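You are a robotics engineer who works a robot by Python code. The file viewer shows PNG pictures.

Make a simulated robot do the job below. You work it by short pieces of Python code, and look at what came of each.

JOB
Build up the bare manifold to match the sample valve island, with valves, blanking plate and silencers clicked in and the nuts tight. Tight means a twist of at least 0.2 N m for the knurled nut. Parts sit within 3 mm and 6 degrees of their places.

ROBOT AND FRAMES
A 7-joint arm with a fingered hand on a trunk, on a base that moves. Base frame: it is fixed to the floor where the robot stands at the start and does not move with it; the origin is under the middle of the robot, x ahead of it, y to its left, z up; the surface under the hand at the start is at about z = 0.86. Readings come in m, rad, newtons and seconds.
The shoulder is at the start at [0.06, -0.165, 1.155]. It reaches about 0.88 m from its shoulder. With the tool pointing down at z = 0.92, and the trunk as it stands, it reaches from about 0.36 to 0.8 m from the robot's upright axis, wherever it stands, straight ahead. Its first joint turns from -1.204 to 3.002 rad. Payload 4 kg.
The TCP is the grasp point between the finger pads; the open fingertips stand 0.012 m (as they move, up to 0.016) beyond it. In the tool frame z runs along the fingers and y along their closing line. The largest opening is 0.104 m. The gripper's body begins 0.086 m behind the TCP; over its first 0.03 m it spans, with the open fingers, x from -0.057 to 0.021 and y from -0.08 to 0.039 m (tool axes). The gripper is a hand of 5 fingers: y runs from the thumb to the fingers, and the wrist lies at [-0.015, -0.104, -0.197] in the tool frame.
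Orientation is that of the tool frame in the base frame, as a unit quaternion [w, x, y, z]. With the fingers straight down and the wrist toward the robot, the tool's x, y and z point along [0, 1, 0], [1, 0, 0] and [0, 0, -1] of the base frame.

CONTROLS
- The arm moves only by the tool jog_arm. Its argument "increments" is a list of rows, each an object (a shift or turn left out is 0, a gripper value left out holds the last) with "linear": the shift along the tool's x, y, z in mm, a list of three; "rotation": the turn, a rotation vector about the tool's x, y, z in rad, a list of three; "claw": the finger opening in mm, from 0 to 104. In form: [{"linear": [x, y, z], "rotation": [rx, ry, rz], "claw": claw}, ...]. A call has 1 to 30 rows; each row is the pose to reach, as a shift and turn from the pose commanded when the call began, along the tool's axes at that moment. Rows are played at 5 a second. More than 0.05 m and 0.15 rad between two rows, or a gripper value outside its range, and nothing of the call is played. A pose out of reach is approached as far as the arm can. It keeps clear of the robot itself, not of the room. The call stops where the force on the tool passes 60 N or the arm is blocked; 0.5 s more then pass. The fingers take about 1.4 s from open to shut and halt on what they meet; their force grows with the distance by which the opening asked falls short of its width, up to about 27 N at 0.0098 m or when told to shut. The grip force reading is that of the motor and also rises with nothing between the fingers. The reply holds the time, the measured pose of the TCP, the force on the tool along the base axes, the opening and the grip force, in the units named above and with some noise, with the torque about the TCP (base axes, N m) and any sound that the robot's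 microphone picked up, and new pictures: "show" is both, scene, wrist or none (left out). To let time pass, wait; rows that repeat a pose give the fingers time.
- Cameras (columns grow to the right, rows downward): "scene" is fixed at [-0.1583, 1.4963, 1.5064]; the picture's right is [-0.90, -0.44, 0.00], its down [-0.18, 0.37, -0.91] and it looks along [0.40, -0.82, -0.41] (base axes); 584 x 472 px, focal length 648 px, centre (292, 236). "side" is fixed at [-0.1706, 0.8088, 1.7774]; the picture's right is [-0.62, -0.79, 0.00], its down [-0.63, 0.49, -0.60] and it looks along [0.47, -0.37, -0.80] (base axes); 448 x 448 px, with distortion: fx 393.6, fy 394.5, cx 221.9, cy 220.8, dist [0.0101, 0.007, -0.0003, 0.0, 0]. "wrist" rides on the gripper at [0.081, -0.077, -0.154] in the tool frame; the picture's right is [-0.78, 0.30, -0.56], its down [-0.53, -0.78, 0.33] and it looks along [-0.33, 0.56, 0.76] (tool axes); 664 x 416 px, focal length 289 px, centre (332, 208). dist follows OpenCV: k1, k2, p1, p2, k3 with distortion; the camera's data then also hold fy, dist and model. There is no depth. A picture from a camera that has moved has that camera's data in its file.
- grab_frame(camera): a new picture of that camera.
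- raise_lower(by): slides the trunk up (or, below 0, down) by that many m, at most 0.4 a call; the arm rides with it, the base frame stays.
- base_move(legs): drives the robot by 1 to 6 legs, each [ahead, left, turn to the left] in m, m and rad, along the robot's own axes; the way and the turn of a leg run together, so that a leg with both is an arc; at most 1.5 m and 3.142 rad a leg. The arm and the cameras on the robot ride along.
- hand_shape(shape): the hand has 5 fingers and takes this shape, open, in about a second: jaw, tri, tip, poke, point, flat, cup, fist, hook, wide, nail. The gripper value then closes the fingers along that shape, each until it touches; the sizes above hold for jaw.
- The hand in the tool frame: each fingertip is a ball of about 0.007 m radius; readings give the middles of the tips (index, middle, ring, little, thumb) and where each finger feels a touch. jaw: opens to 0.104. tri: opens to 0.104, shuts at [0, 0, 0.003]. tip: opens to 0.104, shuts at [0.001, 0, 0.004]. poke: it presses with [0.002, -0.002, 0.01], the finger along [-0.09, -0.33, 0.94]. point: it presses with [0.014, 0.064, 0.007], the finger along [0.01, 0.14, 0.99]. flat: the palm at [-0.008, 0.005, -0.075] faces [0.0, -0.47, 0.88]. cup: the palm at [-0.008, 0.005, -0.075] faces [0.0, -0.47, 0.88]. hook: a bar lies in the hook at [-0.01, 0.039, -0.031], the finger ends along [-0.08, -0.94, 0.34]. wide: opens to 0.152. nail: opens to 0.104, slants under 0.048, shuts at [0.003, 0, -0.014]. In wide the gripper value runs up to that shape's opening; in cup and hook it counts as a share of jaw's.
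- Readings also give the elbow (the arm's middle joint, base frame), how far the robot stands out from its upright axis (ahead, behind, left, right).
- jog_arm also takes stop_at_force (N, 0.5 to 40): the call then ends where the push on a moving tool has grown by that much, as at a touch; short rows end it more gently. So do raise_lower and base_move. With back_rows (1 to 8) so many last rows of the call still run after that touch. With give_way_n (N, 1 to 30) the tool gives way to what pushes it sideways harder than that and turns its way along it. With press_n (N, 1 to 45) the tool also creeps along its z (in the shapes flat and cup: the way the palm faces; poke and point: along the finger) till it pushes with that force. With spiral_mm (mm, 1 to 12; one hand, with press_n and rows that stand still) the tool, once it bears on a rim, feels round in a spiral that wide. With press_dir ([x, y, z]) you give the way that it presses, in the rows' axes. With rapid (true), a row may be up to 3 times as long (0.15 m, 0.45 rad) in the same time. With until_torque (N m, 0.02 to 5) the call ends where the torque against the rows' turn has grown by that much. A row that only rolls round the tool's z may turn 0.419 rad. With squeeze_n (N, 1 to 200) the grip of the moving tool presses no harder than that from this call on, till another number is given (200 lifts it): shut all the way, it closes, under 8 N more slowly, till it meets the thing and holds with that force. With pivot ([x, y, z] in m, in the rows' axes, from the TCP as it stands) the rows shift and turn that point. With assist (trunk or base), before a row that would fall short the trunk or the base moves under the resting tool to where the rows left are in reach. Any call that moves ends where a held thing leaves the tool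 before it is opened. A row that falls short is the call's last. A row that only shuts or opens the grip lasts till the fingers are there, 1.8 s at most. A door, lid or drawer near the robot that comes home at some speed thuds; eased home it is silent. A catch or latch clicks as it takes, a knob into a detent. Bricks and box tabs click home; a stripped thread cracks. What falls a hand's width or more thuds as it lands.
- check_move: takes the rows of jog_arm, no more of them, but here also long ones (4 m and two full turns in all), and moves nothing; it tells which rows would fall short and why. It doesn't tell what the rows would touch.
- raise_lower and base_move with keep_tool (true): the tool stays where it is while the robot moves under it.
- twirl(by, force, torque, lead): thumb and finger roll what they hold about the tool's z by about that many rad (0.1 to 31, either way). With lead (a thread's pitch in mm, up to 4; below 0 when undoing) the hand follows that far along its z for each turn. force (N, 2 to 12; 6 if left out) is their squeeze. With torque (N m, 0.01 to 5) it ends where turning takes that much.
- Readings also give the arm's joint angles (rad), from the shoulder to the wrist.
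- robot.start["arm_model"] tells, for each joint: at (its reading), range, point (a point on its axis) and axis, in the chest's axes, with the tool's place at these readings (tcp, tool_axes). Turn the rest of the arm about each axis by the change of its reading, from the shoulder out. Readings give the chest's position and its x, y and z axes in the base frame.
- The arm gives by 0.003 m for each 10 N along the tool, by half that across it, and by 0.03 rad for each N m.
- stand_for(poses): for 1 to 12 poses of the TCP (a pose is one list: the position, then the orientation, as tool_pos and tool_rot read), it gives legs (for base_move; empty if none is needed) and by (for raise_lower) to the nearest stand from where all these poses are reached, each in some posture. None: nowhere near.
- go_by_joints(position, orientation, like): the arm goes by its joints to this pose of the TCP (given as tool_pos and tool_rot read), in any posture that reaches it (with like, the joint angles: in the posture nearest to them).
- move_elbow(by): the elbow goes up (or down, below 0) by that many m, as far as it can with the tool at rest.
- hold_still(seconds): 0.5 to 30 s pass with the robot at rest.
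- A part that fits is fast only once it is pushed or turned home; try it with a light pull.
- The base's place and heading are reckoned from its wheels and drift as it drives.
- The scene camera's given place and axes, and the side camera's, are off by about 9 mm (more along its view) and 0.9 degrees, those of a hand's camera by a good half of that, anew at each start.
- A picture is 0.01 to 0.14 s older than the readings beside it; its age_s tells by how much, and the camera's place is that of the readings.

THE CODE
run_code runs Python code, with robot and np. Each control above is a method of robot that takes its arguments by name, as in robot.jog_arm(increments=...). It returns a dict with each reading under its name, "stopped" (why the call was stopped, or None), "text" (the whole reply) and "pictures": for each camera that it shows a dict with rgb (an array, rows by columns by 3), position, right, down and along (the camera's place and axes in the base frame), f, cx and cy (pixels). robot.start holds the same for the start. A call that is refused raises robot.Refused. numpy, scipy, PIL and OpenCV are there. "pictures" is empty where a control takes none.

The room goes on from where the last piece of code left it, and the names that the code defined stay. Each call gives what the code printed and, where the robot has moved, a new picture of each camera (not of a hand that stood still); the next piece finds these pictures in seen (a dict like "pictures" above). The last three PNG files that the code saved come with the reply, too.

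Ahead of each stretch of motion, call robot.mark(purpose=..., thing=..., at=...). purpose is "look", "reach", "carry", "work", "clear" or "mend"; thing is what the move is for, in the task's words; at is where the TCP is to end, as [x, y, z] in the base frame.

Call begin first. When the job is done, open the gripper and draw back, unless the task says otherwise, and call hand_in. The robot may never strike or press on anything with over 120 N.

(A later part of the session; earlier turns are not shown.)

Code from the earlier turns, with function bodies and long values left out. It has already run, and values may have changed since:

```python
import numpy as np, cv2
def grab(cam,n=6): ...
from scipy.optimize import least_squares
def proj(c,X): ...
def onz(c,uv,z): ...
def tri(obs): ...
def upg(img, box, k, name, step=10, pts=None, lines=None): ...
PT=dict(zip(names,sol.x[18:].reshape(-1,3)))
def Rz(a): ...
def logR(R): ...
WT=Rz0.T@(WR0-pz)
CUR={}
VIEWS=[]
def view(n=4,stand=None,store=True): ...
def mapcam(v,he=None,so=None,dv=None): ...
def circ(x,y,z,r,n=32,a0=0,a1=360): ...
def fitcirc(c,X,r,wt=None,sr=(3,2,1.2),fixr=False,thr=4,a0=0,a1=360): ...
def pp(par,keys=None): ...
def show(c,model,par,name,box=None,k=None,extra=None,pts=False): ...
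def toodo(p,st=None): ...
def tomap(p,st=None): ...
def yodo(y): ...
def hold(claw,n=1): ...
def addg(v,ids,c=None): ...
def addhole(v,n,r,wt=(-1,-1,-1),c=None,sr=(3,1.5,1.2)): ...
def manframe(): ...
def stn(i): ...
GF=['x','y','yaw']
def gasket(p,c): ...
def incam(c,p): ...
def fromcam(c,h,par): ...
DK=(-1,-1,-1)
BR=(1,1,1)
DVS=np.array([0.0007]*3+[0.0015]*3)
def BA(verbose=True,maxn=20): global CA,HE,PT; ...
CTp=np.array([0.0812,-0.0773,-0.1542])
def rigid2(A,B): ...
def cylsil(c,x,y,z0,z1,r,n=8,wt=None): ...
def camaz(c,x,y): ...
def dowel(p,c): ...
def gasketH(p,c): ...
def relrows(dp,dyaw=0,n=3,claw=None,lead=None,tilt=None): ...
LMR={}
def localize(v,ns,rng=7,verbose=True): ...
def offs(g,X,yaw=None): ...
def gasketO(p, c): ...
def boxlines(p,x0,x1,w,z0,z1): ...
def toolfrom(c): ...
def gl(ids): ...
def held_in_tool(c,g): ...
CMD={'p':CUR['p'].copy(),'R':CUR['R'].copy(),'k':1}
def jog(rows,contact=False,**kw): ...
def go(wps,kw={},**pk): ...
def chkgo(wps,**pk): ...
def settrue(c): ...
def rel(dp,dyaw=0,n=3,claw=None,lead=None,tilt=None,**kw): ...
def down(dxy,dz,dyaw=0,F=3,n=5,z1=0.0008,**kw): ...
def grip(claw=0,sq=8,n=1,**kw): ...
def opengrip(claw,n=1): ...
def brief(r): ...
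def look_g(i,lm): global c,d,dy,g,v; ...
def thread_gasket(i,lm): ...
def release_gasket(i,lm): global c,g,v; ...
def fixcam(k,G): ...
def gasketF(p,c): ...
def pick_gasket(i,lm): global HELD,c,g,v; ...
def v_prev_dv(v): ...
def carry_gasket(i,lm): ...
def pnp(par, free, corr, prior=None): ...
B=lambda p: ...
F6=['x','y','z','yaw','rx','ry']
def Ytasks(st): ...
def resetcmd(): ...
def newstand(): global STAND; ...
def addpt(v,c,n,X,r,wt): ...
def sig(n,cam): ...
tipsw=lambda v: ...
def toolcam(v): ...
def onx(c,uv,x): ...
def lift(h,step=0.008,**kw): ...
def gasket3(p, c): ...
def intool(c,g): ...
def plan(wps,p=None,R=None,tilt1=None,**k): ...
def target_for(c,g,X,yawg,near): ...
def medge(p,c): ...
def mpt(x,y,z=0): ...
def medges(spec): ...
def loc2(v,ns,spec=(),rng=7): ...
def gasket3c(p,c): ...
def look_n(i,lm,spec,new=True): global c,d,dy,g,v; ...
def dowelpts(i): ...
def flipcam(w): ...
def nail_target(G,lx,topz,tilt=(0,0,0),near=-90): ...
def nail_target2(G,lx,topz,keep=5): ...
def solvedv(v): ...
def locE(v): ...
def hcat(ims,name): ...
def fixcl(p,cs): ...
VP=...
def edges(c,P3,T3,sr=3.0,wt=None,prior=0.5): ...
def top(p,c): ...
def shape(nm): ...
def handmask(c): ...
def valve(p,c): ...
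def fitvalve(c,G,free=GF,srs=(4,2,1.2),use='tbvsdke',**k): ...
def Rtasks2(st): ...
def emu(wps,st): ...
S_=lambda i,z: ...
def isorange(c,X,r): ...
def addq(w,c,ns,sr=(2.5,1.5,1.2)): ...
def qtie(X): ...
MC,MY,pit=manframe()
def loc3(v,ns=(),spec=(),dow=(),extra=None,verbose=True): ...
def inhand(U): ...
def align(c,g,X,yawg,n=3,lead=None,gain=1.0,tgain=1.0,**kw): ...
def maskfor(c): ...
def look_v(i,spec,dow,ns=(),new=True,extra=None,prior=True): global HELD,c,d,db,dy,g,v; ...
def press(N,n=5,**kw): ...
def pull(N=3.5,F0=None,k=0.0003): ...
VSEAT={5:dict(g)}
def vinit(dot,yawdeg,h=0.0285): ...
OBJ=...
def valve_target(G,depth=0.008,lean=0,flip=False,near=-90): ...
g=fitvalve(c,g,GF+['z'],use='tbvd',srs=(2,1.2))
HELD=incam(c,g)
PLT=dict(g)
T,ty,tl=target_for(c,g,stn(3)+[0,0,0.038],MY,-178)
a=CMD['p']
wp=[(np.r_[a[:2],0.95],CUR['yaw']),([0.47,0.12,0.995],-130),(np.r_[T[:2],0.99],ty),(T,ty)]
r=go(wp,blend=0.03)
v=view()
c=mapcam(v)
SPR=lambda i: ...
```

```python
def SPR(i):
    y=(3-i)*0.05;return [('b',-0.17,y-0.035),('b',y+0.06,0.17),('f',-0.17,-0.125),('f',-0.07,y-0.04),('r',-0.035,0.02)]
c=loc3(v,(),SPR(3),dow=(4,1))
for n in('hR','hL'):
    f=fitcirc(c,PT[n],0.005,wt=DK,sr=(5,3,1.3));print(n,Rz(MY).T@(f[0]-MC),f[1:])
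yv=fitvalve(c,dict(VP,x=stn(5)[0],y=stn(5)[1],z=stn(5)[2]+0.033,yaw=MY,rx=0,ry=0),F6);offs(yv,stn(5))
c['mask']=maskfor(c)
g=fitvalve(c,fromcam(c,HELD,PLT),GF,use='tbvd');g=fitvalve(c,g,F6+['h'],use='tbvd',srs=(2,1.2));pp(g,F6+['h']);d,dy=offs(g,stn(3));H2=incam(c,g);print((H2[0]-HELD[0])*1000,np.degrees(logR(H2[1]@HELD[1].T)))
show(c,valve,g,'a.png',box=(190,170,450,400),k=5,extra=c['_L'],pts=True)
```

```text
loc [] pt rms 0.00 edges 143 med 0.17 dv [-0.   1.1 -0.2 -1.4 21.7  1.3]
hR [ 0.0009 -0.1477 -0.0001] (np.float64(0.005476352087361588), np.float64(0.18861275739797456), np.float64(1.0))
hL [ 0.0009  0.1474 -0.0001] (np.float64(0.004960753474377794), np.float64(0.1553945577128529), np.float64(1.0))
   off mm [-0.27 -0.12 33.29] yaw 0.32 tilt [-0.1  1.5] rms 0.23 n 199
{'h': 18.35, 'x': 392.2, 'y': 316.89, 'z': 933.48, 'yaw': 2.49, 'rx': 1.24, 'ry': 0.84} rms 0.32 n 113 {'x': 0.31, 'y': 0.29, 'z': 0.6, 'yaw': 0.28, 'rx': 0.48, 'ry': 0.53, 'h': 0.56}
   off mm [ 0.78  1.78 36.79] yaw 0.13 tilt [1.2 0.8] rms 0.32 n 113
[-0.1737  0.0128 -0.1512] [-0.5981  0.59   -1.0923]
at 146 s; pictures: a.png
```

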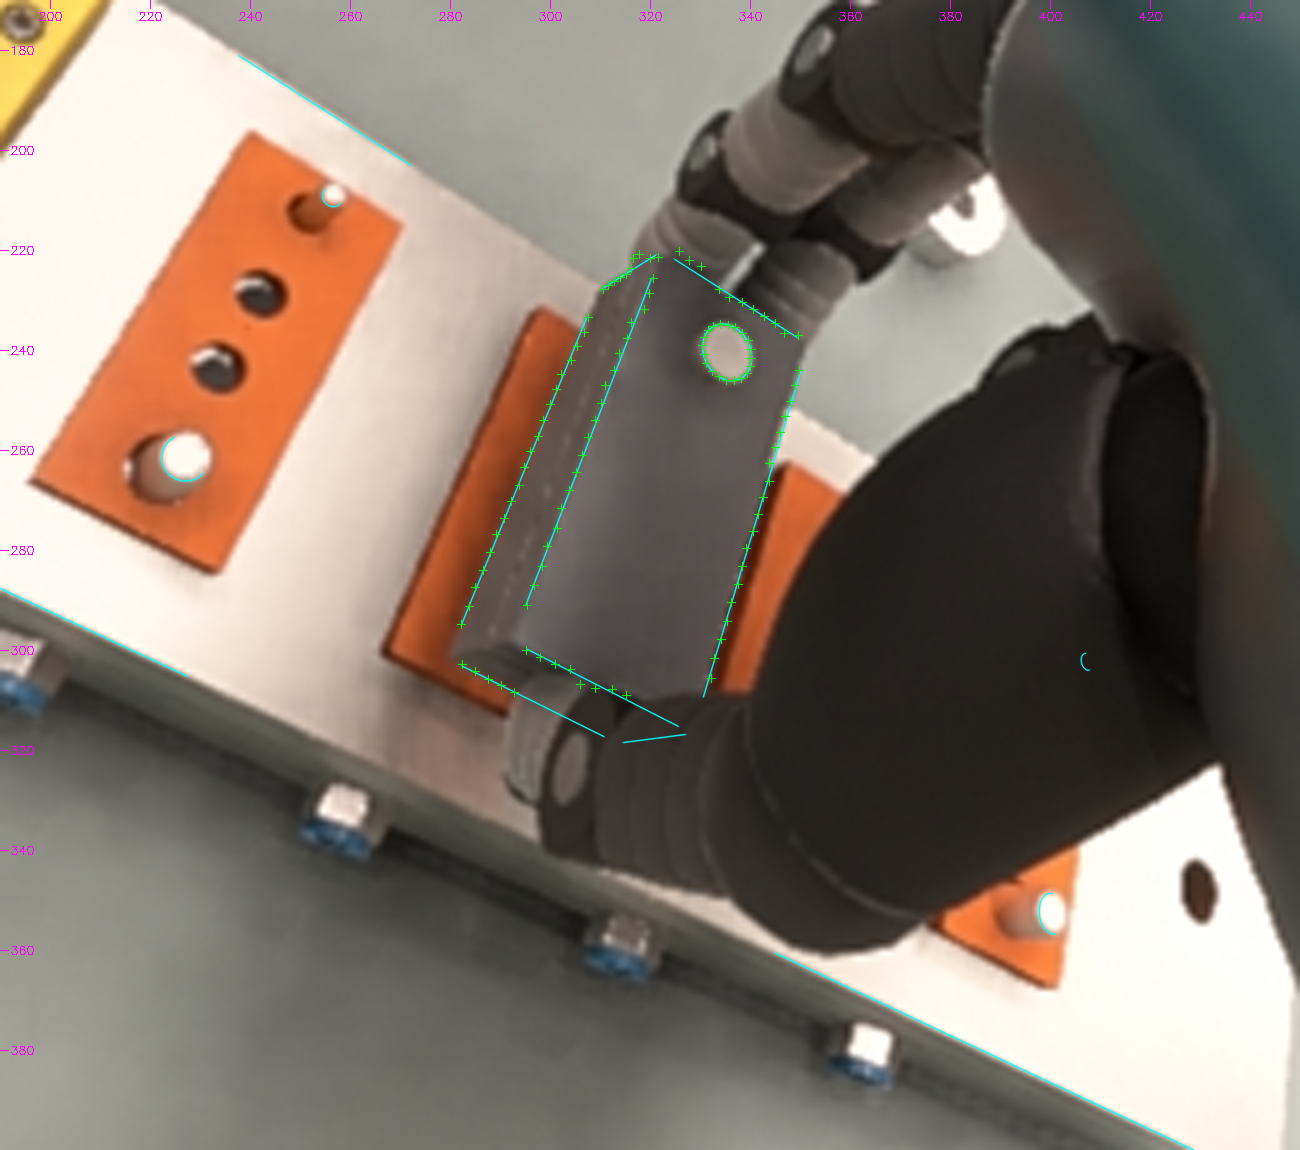

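```python
np.set_printoptions(precision=4,suppress=True)
for k,v in PT.items(): print(k,np.round(v,4))
for k,v in OBJ.items(): print(k,{a:(round(float(b),4) if np.isscalar(b) and not isinstance(b,str) else b) for a,b in v.items() if a[0]!='_'})
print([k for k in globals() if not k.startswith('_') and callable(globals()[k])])
```

```text
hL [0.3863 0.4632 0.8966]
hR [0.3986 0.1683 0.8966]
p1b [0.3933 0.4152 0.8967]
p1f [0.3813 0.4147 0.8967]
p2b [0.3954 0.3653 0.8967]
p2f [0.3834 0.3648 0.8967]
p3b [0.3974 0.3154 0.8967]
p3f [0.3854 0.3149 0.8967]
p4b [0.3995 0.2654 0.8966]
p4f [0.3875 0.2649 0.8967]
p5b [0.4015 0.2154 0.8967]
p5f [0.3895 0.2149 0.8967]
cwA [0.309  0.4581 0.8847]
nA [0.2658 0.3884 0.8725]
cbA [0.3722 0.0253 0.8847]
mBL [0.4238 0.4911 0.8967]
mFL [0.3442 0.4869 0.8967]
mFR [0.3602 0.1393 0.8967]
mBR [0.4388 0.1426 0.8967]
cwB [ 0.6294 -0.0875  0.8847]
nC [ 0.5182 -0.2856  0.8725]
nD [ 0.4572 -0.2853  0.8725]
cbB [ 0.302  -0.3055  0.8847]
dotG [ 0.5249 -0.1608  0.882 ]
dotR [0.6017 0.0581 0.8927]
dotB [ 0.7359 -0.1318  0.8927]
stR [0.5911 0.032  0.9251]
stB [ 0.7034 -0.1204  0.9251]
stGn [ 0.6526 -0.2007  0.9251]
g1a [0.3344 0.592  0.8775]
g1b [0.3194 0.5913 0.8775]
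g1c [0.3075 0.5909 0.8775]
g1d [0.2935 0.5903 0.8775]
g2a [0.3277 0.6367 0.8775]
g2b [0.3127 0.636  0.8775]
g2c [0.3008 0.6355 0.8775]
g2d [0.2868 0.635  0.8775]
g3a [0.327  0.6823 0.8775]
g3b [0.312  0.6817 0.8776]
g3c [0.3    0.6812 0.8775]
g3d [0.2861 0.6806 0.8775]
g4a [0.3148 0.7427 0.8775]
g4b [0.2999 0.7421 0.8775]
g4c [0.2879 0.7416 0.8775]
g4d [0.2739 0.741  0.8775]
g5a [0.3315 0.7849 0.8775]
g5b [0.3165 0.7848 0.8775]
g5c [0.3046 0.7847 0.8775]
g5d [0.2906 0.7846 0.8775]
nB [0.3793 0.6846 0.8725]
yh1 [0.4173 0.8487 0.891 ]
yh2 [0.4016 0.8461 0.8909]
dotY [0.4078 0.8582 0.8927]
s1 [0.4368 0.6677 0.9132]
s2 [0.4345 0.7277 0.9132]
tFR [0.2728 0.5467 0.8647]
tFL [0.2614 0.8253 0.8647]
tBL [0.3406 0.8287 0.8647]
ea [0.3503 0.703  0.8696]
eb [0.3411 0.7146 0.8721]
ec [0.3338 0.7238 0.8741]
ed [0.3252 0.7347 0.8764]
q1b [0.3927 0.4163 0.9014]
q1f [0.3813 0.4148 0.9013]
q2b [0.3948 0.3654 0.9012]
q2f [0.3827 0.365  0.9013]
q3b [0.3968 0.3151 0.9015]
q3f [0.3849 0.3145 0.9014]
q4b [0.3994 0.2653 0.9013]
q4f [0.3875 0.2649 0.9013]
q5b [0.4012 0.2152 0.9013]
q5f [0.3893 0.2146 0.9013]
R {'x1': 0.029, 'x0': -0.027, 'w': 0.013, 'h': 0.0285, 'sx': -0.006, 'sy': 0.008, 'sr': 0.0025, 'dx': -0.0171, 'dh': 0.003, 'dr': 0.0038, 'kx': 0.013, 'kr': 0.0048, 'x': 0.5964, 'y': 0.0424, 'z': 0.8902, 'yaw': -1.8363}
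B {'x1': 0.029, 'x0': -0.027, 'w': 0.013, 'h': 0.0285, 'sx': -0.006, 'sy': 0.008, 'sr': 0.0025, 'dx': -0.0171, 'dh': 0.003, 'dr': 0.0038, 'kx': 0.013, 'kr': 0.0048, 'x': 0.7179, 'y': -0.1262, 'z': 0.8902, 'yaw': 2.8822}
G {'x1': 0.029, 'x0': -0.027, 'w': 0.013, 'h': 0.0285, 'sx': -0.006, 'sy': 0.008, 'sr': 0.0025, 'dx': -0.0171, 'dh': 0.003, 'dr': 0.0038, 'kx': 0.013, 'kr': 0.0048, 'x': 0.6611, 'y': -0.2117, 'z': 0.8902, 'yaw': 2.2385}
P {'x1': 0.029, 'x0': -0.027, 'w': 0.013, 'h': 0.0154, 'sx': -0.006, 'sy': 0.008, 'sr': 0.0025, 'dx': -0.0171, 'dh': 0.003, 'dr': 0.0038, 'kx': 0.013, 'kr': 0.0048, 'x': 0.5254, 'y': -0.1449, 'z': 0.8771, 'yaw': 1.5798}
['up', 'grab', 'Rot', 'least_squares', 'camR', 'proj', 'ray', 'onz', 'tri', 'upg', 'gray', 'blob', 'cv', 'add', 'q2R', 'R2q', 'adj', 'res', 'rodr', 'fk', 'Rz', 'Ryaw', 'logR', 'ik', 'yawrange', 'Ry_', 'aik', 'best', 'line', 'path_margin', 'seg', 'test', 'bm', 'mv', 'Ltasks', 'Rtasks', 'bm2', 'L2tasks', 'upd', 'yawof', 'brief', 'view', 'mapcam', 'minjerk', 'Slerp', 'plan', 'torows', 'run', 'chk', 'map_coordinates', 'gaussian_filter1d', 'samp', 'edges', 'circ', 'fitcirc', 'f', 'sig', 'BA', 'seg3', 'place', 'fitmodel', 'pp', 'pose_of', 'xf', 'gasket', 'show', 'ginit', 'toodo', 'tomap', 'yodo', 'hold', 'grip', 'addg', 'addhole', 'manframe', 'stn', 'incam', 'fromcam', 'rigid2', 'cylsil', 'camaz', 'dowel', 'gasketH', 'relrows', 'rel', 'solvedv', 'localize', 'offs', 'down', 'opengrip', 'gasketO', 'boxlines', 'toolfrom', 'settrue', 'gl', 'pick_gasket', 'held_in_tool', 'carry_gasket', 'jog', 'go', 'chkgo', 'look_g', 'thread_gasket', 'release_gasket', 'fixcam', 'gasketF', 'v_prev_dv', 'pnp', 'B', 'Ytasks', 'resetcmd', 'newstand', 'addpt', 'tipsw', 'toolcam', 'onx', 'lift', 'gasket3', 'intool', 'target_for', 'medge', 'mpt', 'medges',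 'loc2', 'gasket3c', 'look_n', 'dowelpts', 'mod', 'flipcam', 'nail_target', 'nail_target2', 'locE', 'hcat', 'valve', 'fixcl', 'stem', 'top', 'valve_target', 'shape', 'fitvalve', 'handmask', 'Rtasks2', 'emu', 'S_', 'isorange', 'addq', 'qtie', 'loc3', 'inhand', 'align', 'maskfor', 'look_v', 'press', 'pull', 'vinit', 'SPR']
at 146 s; pictures: none, as the robot has not moved
```

```python
def rob(r,s=1.5): return np.sign(r)*s*np.sqrt(np.log1p((r/s)**2))
def loc3(v,ns=(),spec=(),dow=(),extra=None,verbose=True,ps=1.5):
    c=mapcam(v,dv=v.get('dv'));
    def dedges(c):
        L=[]
        for i in dow:
            for x,r_ in((0.021,0.00285),(-0.02,0.0014)):
                X=stn(i)+Rz(MY)@[x,0,0.0127];az=camaz(c,X[0],X[1]);L.append(circ(X[0],X[1],X[2],r_,12,az-100,az+100)+(BR,))
        return L
    for it,sr in enumerate((4,2,1.3)):
        v['obs']={};addq(v,c,[n for n in ns if n[0]=='q'],sr=(sr,1.3))
        for n in ns:
            if n[0]=='q': continue
            u=proj(c,PT[n])[0]
            if not(12<u[0]<650 and 12<u[1]<404): continue
            r_,wt=LMR[n];f=fitcirc(c,PT[n],r_,wt=wt,sr=(sr,1.3))
            if f and f[2]<0.25 and f[3]>0.85 and abs(f[1]/r_-1)<0.15: v['obs'][n]=proj(c,f[0])[0]
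        X=np.array([PT[n] for n in v['obs']]).reshape(-1,3);U=np.array(list(v['obs'].values())).reshape(-1,2)
        L=[l+(None,0.6) for l in medges(spec)]+[l+(0.5,) for l in dedges(c)]+([l+(0.6,) for l in extra(c)] if extra else [])
        E=[]
        for P3,T3,wt,sg in L:
            e,n_,st=edges(c,P3,T3,sr,wt);ok=(st>6)&~inhand(e);E.append((P3[ok],e[ok],n_[ok],np.full(ok.sum(),sg)))
        P3,e,n_,sg=[np.concatenate([a[k] for a in E]) for k in range(4)] if E else (np.zeros((0,3)),np.zeros((0,2)),np.zeros((0,2)),np.zeros(0))
        def f(d):
            cc=mapcam(v,dv=d);r=[d/DVS/ps]
            if len(X): r.append(rob(((proj(cc,X)-U)/0.25).ravel()))
            if len(P3): r.append(rob(((proj(cc,P3)-e)*n_).sum(1)/sg))
            return np.concatenate(r)
        so=least_squares(f,v.get('dv',np.zeros(6)),x_scale=1e-3);v['dv']=so.x;c=mapcam(v,dv=so.x)
    if verbose: print('   loc',list(v['obs']),'pt rms %.2f'%(np.sqrt(np.mean((proj(c,X)-U)**2)) if len(X) else 0),'edges',len(P3),'med %.2f'%(np.median(np.abs(so.fun[6+2*len(X):])*sg) if len(P3) else 0),'dv',np.round(v['dv']*1000,1))
    c['_L']=[l[0] for l in L]
    return c
def seated(i,use='tbvsdke'):
    def ex(c):
        G=dict(VP,x=stn(i)[0],y=stn(i)[1],z=stn(i)[2]+0.0331,yaw=MY,_use=use);return valve(G,c)
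    return ex
print(pp(VSEAT[5]))
v=view();c=loc3(v,(),SPR(3),(4,1),ps=2.5);c['mask']=maskfor(c)
g0=fromcam(c,HELD,PLT);g=fitvalve(c,g0,F6,srs=(3,2,1.2),use='tbvd');d,dy=offs(g,stn(3))
Ls=[proj(c,P) for P in c['_L']]+[proj(c,l[0]) for l in seated(5)(c)]+[proj(c,l[0]) for l in valve(g,c)]
upg(c['rgb'],(130,90,560,416),3,'a.png',lines=Ls,step=20)
```

```text
{'x1': 29.0, 'x0': -27.0, 'w': 13.0, 'h': 28.5, 'sx': -6.01, 'sy': 8.01, 'sr': 2.46, 'dx': -17.1, 'dh': 2.95, 'dr': 3.82, 'kx': 12.96, 'kr': 4.8, 'x': 396.04, 'y': 214.65, 'z': 929.75, 'yaw': 2.37, 'rx': 0.69, 'ry': 0.59} rms 0.35 n 175 {'x': 0.12, 'y': 0.11, 'z': 0.25, 'yaw': 0.13, 'rx': 0.13, 'ry': 0.16}
None
   loc [] pt rms 0.00 edges 143 med 0.19 dv [-0.3  1.2 -0.2 -2.9 13.   1.3]
   off mm [ 1.38  1.05 38.51] yaw -0.45 tilt [-0.  -0.8] rms 0.33 n 113
at 146 s; pictures: a.png
```

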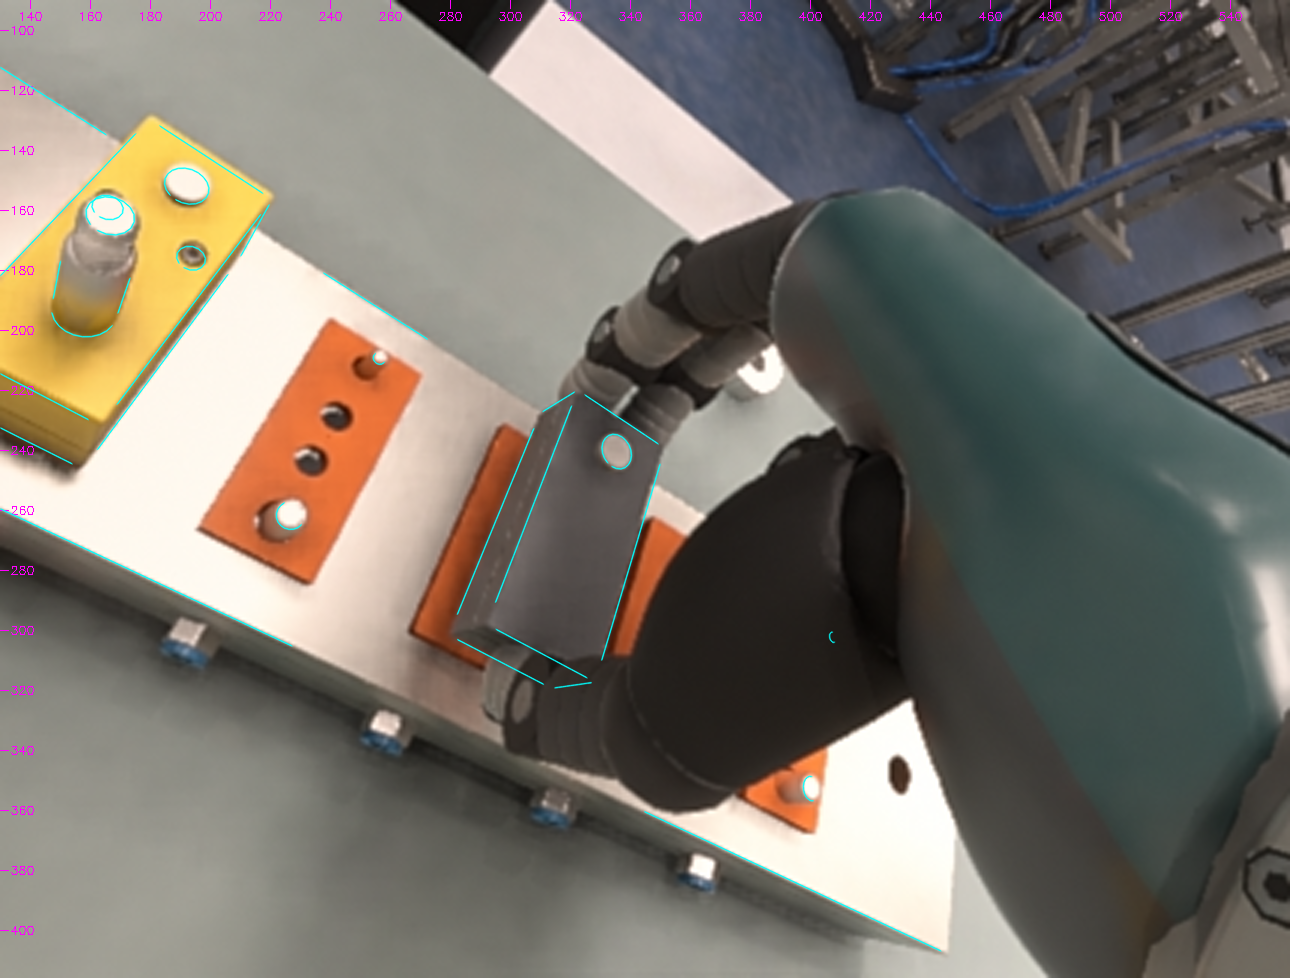

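```python
def fitplate(c,g0,z=None):
    pr={'rx':(0,0.01),'ry':(0,0.01)}
    if z is not None: pr['z']=(z,0.0002)
    return fitvalve(c,g0,F6,srs=(3,2,1.2),use='tbvd',prior=pr)
p_,R_=toolfrom(c);print(p_,tomap(CUR['p']))
g=fitplate(c,g0,stn(3)[2]+0.0373);d,dy=offs(g,stn(3));HELD=incam(c,g);print(intool(c,g)[0])
align(c,g,stn(3)+[0,0.0002,0.0330],MY,tgain=0)
v=view();c=loc3(v,(),SPR(3),(4,1),ps=2.5);c['mask']=maskfor(c)
g0=fromcam(c,HELD,PLT);offs(g0,stn(3));g=fitplate(c,g0,g0['z']);d,dy=offs(g,stn(3))
Ls=[proj(c,P) for P in c['_L']]+[proj(c,l[0]) for l in valve(g,c)]
upg(c['rgb'],(190,180,430,390),5,'a.png',lines=Ls,step=20)
```

```text
[0.3929 0.3173 0.9319] [0.3924 0.3163 0.9325]
   off mm [ 1.3   1.15 38.3 ] yaw -0.34 tilt [-0.  -0.5] rms 0.34 n 116
[ 0.0011  0.0002 -0.0031]
t147.1 p [0.3914 0.3193 0.9281] yaw -176.8 tilt [-0.17  0.16] F [1.3, 0.0, 0.1] T [0.03, 0.01, 0.01] w 0.0462 g 20.5 q [ 1.66  0.22 -2.    1.36 -0.79  1.47  1.06]  {'touch': [[0.008, 0.0271, 0.0037], [-0.0077, 0.0273, 0.0039], None, None, [0.0008, -0.0295, 0.0025]], 'turn': [1.571, -4.363]}
   asked [-1.3 -0.9 -5.3] moved [-1.4 -1.4 -4.4]
   loc [] pt rms 0.00 edges 144 med 0.17 dv [ 1.3  0.8 -0.6 -4.4 13.2 -2.2]
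   off mm [-0.29 -0.72 33.11] yaw 0.12 tilt [ 0.1 -0.4] rms 0.31 n 106
   off mm [-0.24 -0.76 33.04] yaw 0.02 tilt [-0.  -0.4] rms 0.30 n 116
at 147 s; pictures: scene, wrist, side, a.png
```

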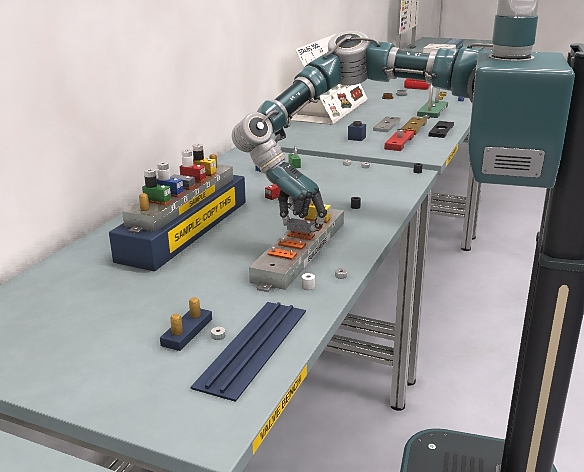

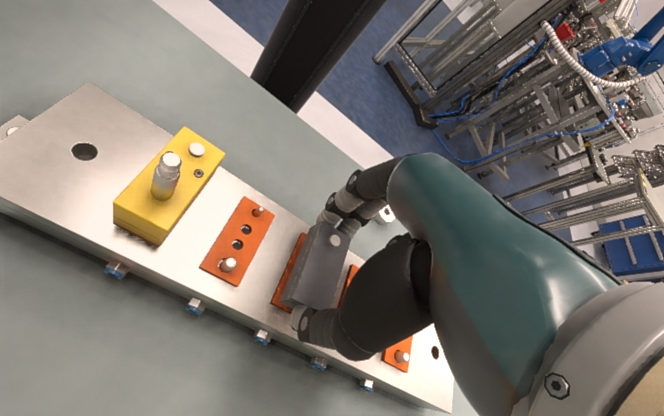

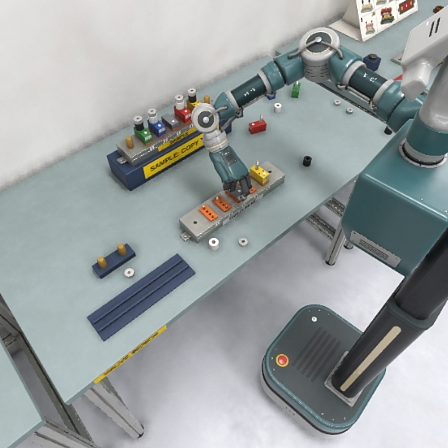

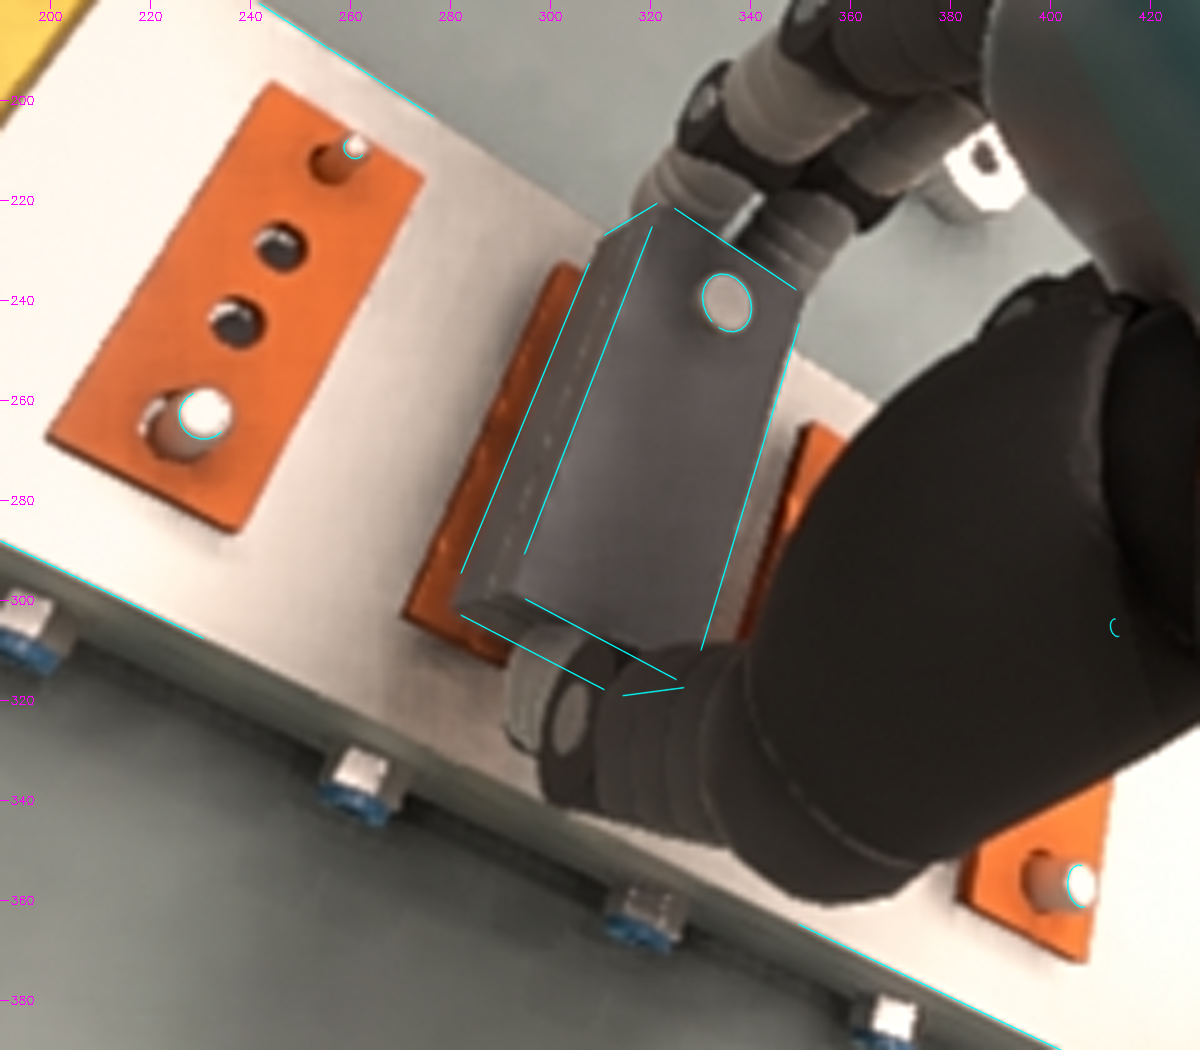

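```python
robot.mark(purpose="carry",thing="blanking plate",at=[0.392,0.320,0.914])
r=down([0.0004,0.0004],0.015,F=5)
v=view();c=loc3(v,(),SPR(3),(4,1),ps=2.5);c['mask']=maskfor(c)
g0=fromcam(c,HELD,PLT);offs(g0,stn(3));g=fitplate(c,g0,g0['z']);d,dy=offs(g,stn(3))
Ls=[proj(c,P) for P in c['_L']]+[proj(c,l[0]) for l in valve(g,c)]
upg(c['rgb'],(190,180,430,390),4,'a.png',lines=Ls,step=20)
```

```text
t149.0 p [0.3919 0.32   0.9159] yaw -176.8 tilt [-0.17  0.16] F [0.3, 0.9, -1.9] T [0.0, 0.03, -0.01] w 0.0462 g 20.0 q [ 1.64  0.21 -2.01  1.35 -0.8   1.46  1.05] STOP:stopped in row 6: the force on the tool changed by as much as was asked; the commanded pose now lies on the row's line, as far along as the tool got {'touch': [[0.008, 0.0264, 0.0039], [-0.0091, 0.0274, 0.004], None, None, [-0.0004, -0.0291, 0.0037]], 'turn': [1.571, -4.363], 'heard': 'snap'}
   asked [  0.4   0.4 -15. ] moved [  0.5   0.7 -12.2]
   loc [] pt rms 0.00 edges 139 med 0.19 dv [ 0.6  1.5 -1.5 -2.8 13.6 -0.6]
   off mm [-0.13 -0.07 22.58] yaw 0.17 tilt [ 0.1 -0.3] rms 0.31 n 106
   off mm [-0.85  0.8  21.07] yaw 0.38 tilt [-0.2  0.4] rms 0.30 n 112
at 149 s; pictures: scene, wrist, side, a.png
```

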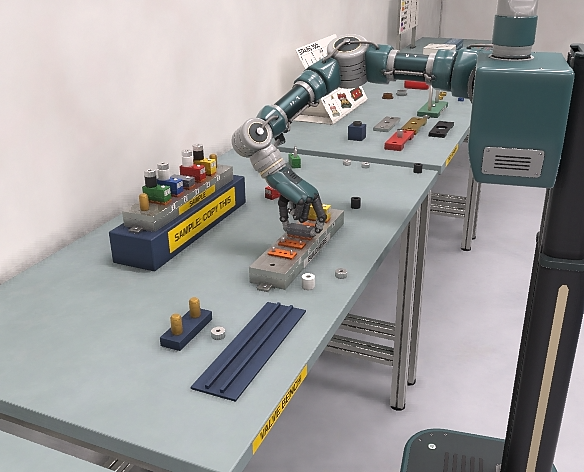

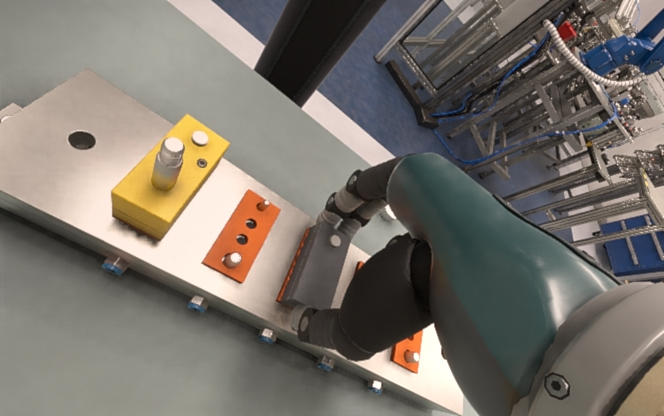

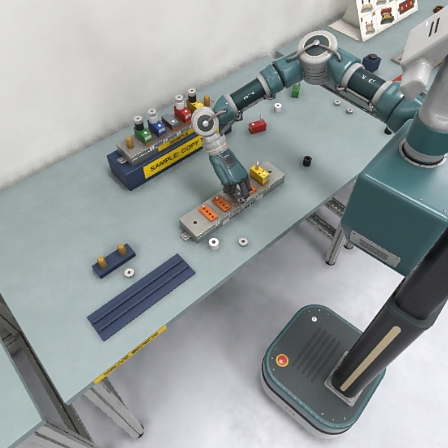

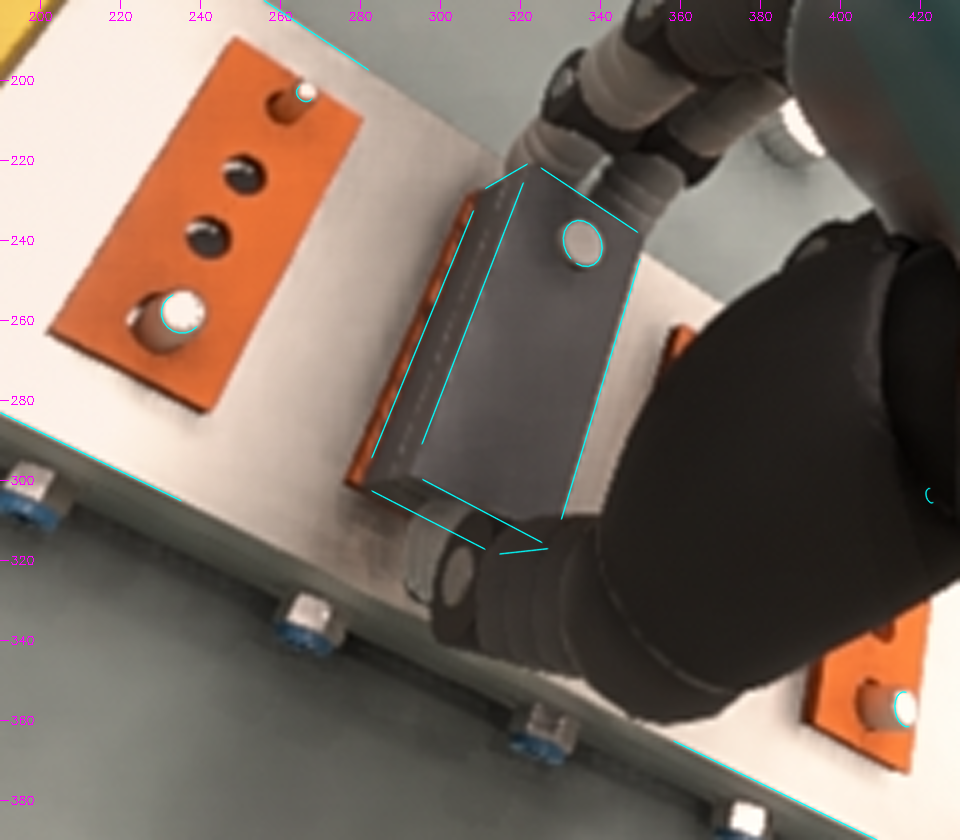

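```python
print([l for l in r['text'].split('\n') if 'heard' in l])
robot.mark(purpose="work",thing="blanking plate",at=[0.392,0.320,0.914])
r=press(12,n=4)
r=pull(3.5,k=0.00048)
v=view();c=loc3(v,(),SPR(3),(4,1),ps=2.5);c['mask']=maskfor(c)
g0=fromcam(c,HELD,PLT);offs(g0,stn(3));g=fitplate(c,g0,g0['z']);d,dy=offs(g,stn(3))
upg(c['rgb'],(190,180,430,390),4,'a.png',step=20)
```

```text
['heard: snap']
t150.0 p [0.3904 0.3206 0.9149] yaw -176.8 tilt [-0.17  0.32] F [0.8, 0.0, 11.5] T [0.0, 0.0, 0.0] w 0.0462 g 20.4 q [ 1.63  0.21 -2.01  1.34 -0.8   1.46  1.05]  {'mean force': [1.0, 0.41, 9.13], 'touch': [[0.0081, 0.0267, 0.0043], [-0.0091, 0.0276, 0.0037], None, None, [0.0, -0.0285, 0.0029]], 'turn': [1.571, -4.363]}
    ['mean force: [1.0, 0.41, 9.13]', 'fingertips: [[0.0078, 0.0313, 0.0043], [-0.0076, 0.0324, 0.0037], [-0.0254, -0.0047, -0.065], [-0.0368, -0.0048, -0.0706], [-0.0002, -0.0332, 0.0032]]']
t151.4 p [0.3907 0.3187 0.9167] yaw -176.8 tilt [-0.17  0.16] F [0.5, 0.4, 0.2] T [0.02, 0.0, -0.08] w 0.046 g 20.0 q [ 1.64  0.21 -2.01  1.35 -0.8   1.46  1.05]  {'mean force': [0.46, 0.27, -0.61], 'touch': [[0.0088, 0.0278, 0.0039], [-0.0092, 0.0268, 0.0045], None, None, [-0.0002, -0.029, 0.0031]], 'turn': [1.571, -4.363]}
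   pull: rose 1.8 mm, Fz -0.6
   loc [] pt rms 0.00 edges 136 med 0.20 dv [ 0.7  1.4 -1.5 -2.4 13.2 -0.3]
   off mm [-0.44  0.11 22.44] yaw 0.14 tilt [ 0.1 -0.4] rms 0.31 n 106
   off mm [-0.92  0.87 20.98] yaw 0.41 tilt [-0.2  0.4] rms 0.22 n 111
at 151 s; pictures: scene, wrist, side, a.png
```

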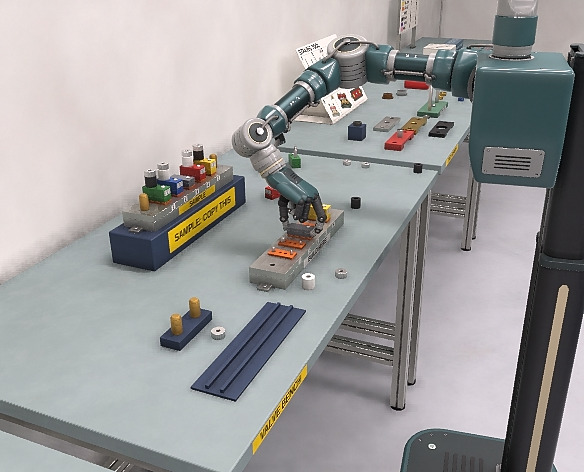

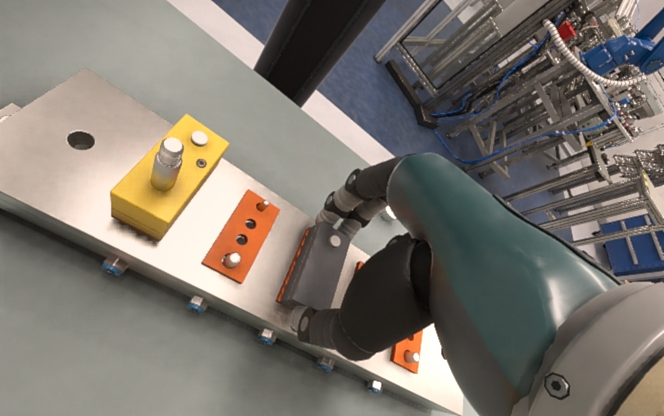

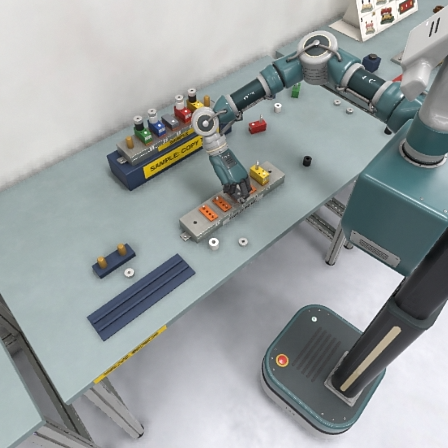

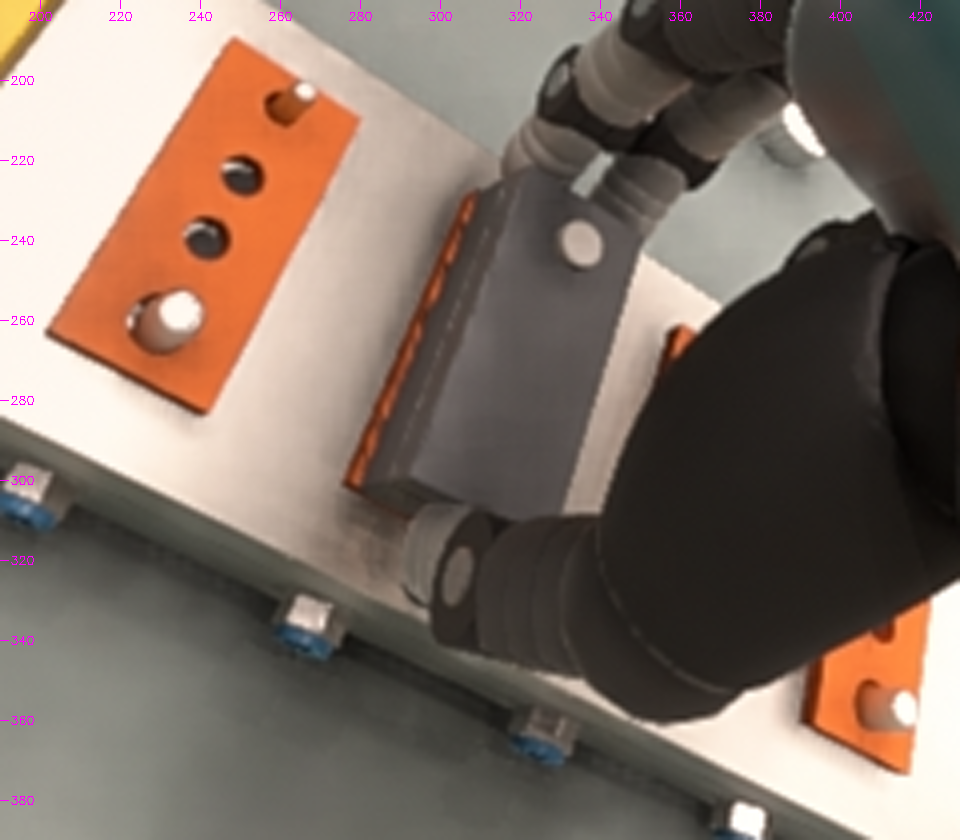

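```python
r=pull(3.2,F0=0,k=0.00048)
v=view();c=loc3(v,(),SPR(3),(4,1),ps=2.5);c['mask']=maskfor(c)
g0=fromcam(c,HELD,PLT);offs(g0,stn(3));g=fitplate(c,g0,g0['z']);d,dy=offs(g,stn(3))
```

```text
t152.3 p [0.3906 0.3187 0.9169] yaw -176.9 tilt [-0.17  0.16] F [0.8, 1.1, -1.6] T [0.02, -0.01, -0.04] w 0.046 g 20.3 q [ 1.64  0.21 -2.01  1.35 -0.8   1.46  1.05]  {'mean force': [-0.52, 0.88, -1.39], 'touch': [[0.0088, 0.0275, 0.0047], [-0.0094, 0.027, 0.0038], None, None, [0.0005, -0.0291, 0.0037]], 'turn': [1.571, -4.363]}
   pull: rose 0.2 mm, Fz -1.4
   loc [] pt rms 0.00 edges 137 med 0.20 dv [ 1.1 -0.1 -0.1 -2.6 12.2 -1.1]
   off mm [-0.52  0.04 22.58] yaw 0.10 tilt [ 0.1 -0.4] rms 0.31 n 106
   off mm [-0.74  0.79 21.22] yaw 0.30 tilt [-0.3  0.2] rms 0.21 n 114
at 152 s; pictures: scene, wrist, side
```

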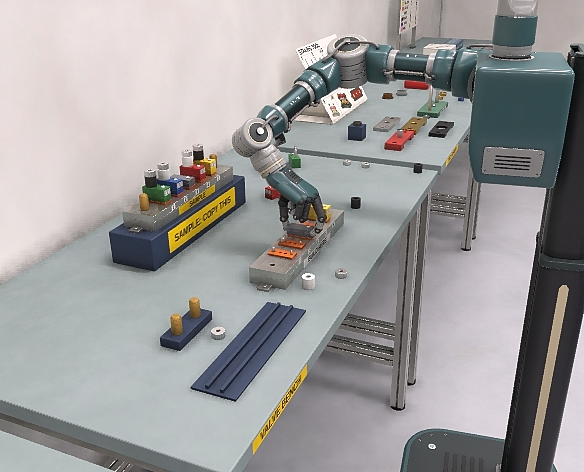

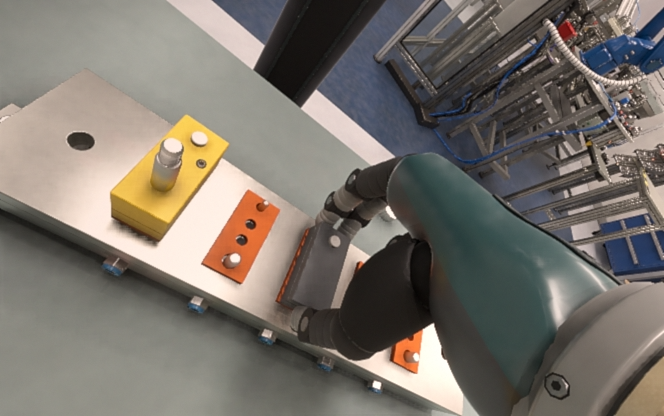

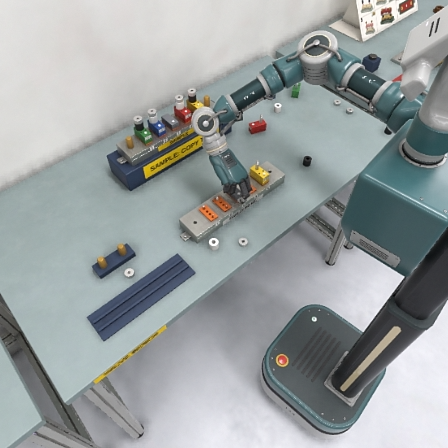

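```python
r=pull(4.2,F0=0,k=0.00048)
v=view();c=loc3(v,(),SPR(3),(4,1),ps=2.5);c['mask']=maskfor(c)
g0=fromcam(c,HELD,PLT);offs(g0,stn(3));g=fitplate(c,g0,g0['z']);d,dy=offs(g,stn(3))
```

```text
t153.2 p [0.3909 0.3187 0.9184] yaw -176.9 tilt [-0.17  0.16] F [0.1, 1.7, -6.6] T [0.01, 0.0, -0.07] w 0.0459 g 20.1 q [ 1.64  0.22 -2.    1.35 -0.8   1.46  1.06]  {'mean force': [-0.12, 1.46, -6.87], 'touch': [[0.0093, 0.0271, 0.0046], [-0.0085, 0.0269, 0.0041], None, None, [0.0, -0.0285, 0.0035]], 'turn': [1.571, -4.363]}
   pull: rose 1.5 mm, Fz -6.9
   loc [] pt rms 0.00 edges 140 med 0.18 dv [ 0.9  1.  -1.2 -3.7 13.  -1.5]
   off mm [-0.42  0.02 23.2 ] yaw 0.09 tilt [ 0.1 -0.3] rms 0.31 n 106
   off mm [-0.77  0.76 21.11] yaw 0.34 tilt [-0.1  0.3] rms 0.26 n 115
at 153 s; pictures: scene, wrist, side
```

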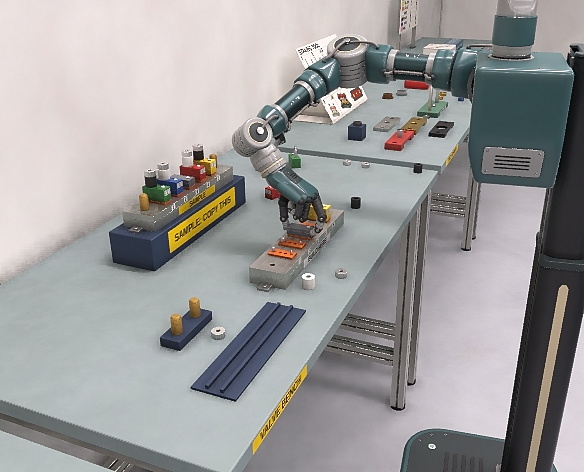

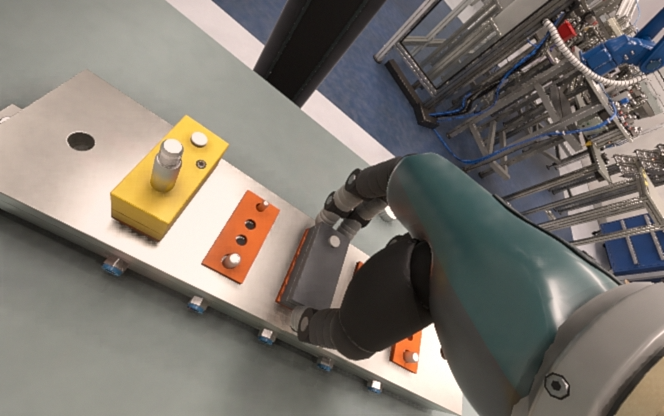

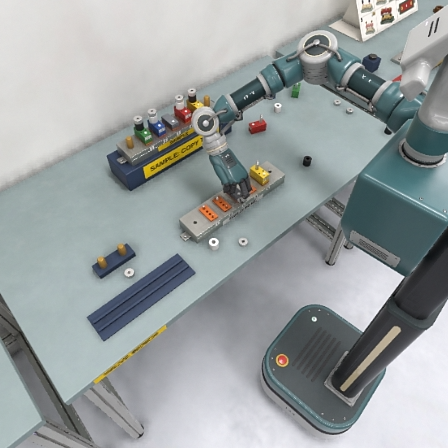

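```python
GS=grab('scene',6);GD=grab('side',6);cS=fixcam('S',GS);cD=fixcam('D',GD)
a=upg(GS['rgb'],(170,135,310,235),6,None,step=10);b=upg(GD['rgb'],(160,75,300,175),6,None,step=10);hcat([a,b],'a.png')
T,ty,tl,R=valve_target(OBJ['R'],lean=-9,near=-100);print(T,ty,tl,T+R@CTp,T+R@WT)
print([ (i,np.round(w['tp'],3).tolist()) for i,w in enumerate(VIEWS)][-16:])
```

```text
[0.5974 0.0442 0.8858] -105.09572642701141 [0.0409 0.1517 0.    ] [0.7182 0.0916 1.0254] [0.6401 0.1408 1.0829]
[(49, [0.395, 0.224, 0.966]), (50, [0.398, 0.22, 0.941]), (51, [0.399, 0.22, 0.929]), (52, [0.4, 0.219, 0.927]), (53, [0.399, 0.22, 0.929]), (54, [0.4, 0.218, 0.927]), (55, [0.528, -0.142, 0.906]), (56, [0.524, -0.142, 0.876]), (57, [0.528, -0.143, 0.875]), (58, [0.393, 0.321, 0.932]), (59, [0.393, 0.321, 0.932]), (60, [0.391, 0.319, 0.928]), (61, [0.392, 0.32, 0.916]), (62, [0.391, 0.319, 0.917]), (63, [0.391, 0.319, 0.917]), (64, [0.391, 0.319, 0.918])]
at 153 s; pictures: a.png
```

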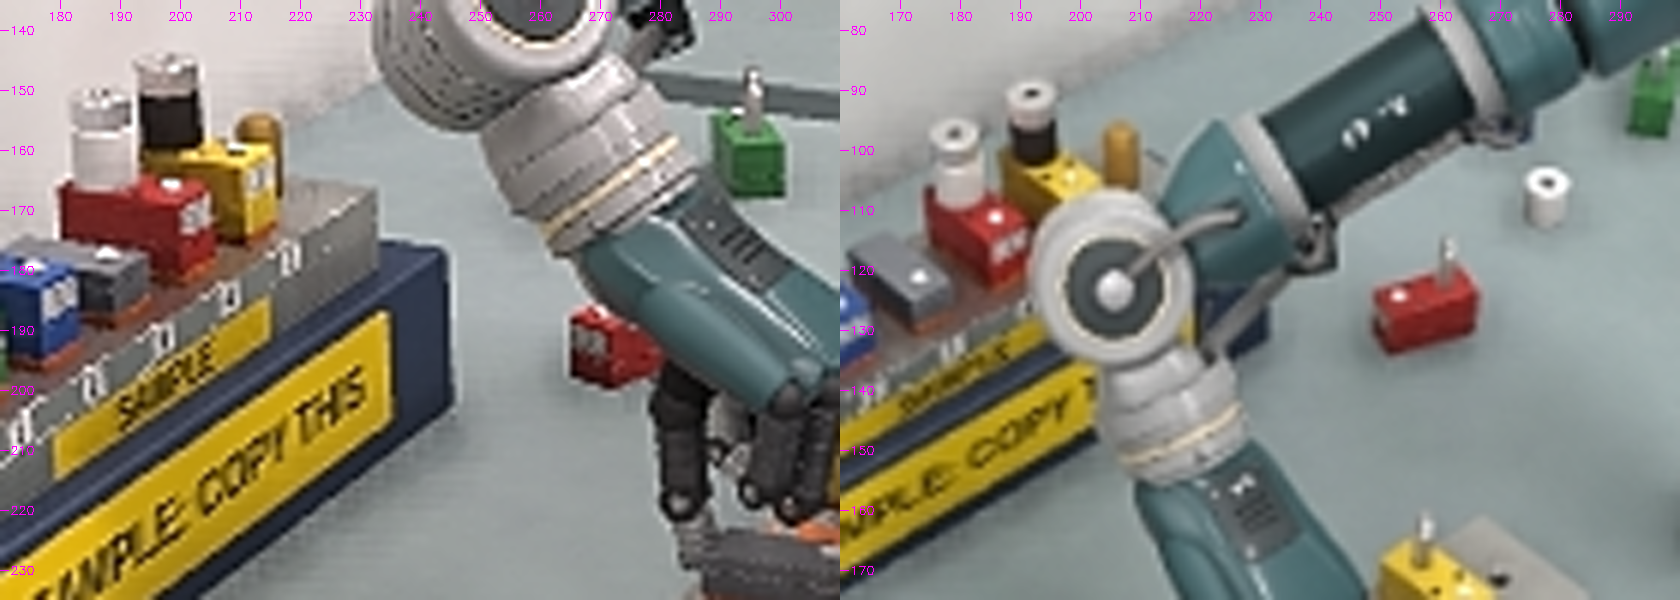

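```python
for nm,a,b in(('sil',(213,154.2),(206.7,95.5)),('nutY',(198,145.3),(192,90.5)),('nutR',(187.3,150.8),(179,96.8))):
    print(nm,tri([(cS,a),(cD,b)]))
print(onz(cS,(245.5,202),0.8617),onz(cD,(231.5,130.5),0.8617))
```

```text
sil (array([0.7011, 0.1762, 1.005 ]), [array([-0.3552, -0.2821]), array([0.2309, 0.2787])])
nutY (array([0.7102, 0.2254, 1.0406]), [array([-0.2688, -0.2215]), array([0.1784, 0.2154])])
nutR (array([0.7071, 0.2761, 1.0421]), [array([-0.4329, -0.3594]), array([0.2881, 0.3429])])
[0.6479 0.1152 0.8617] [0.6512 0.1124 0.8617]
at 153 s; pictures: none, as the robot has not moved
```

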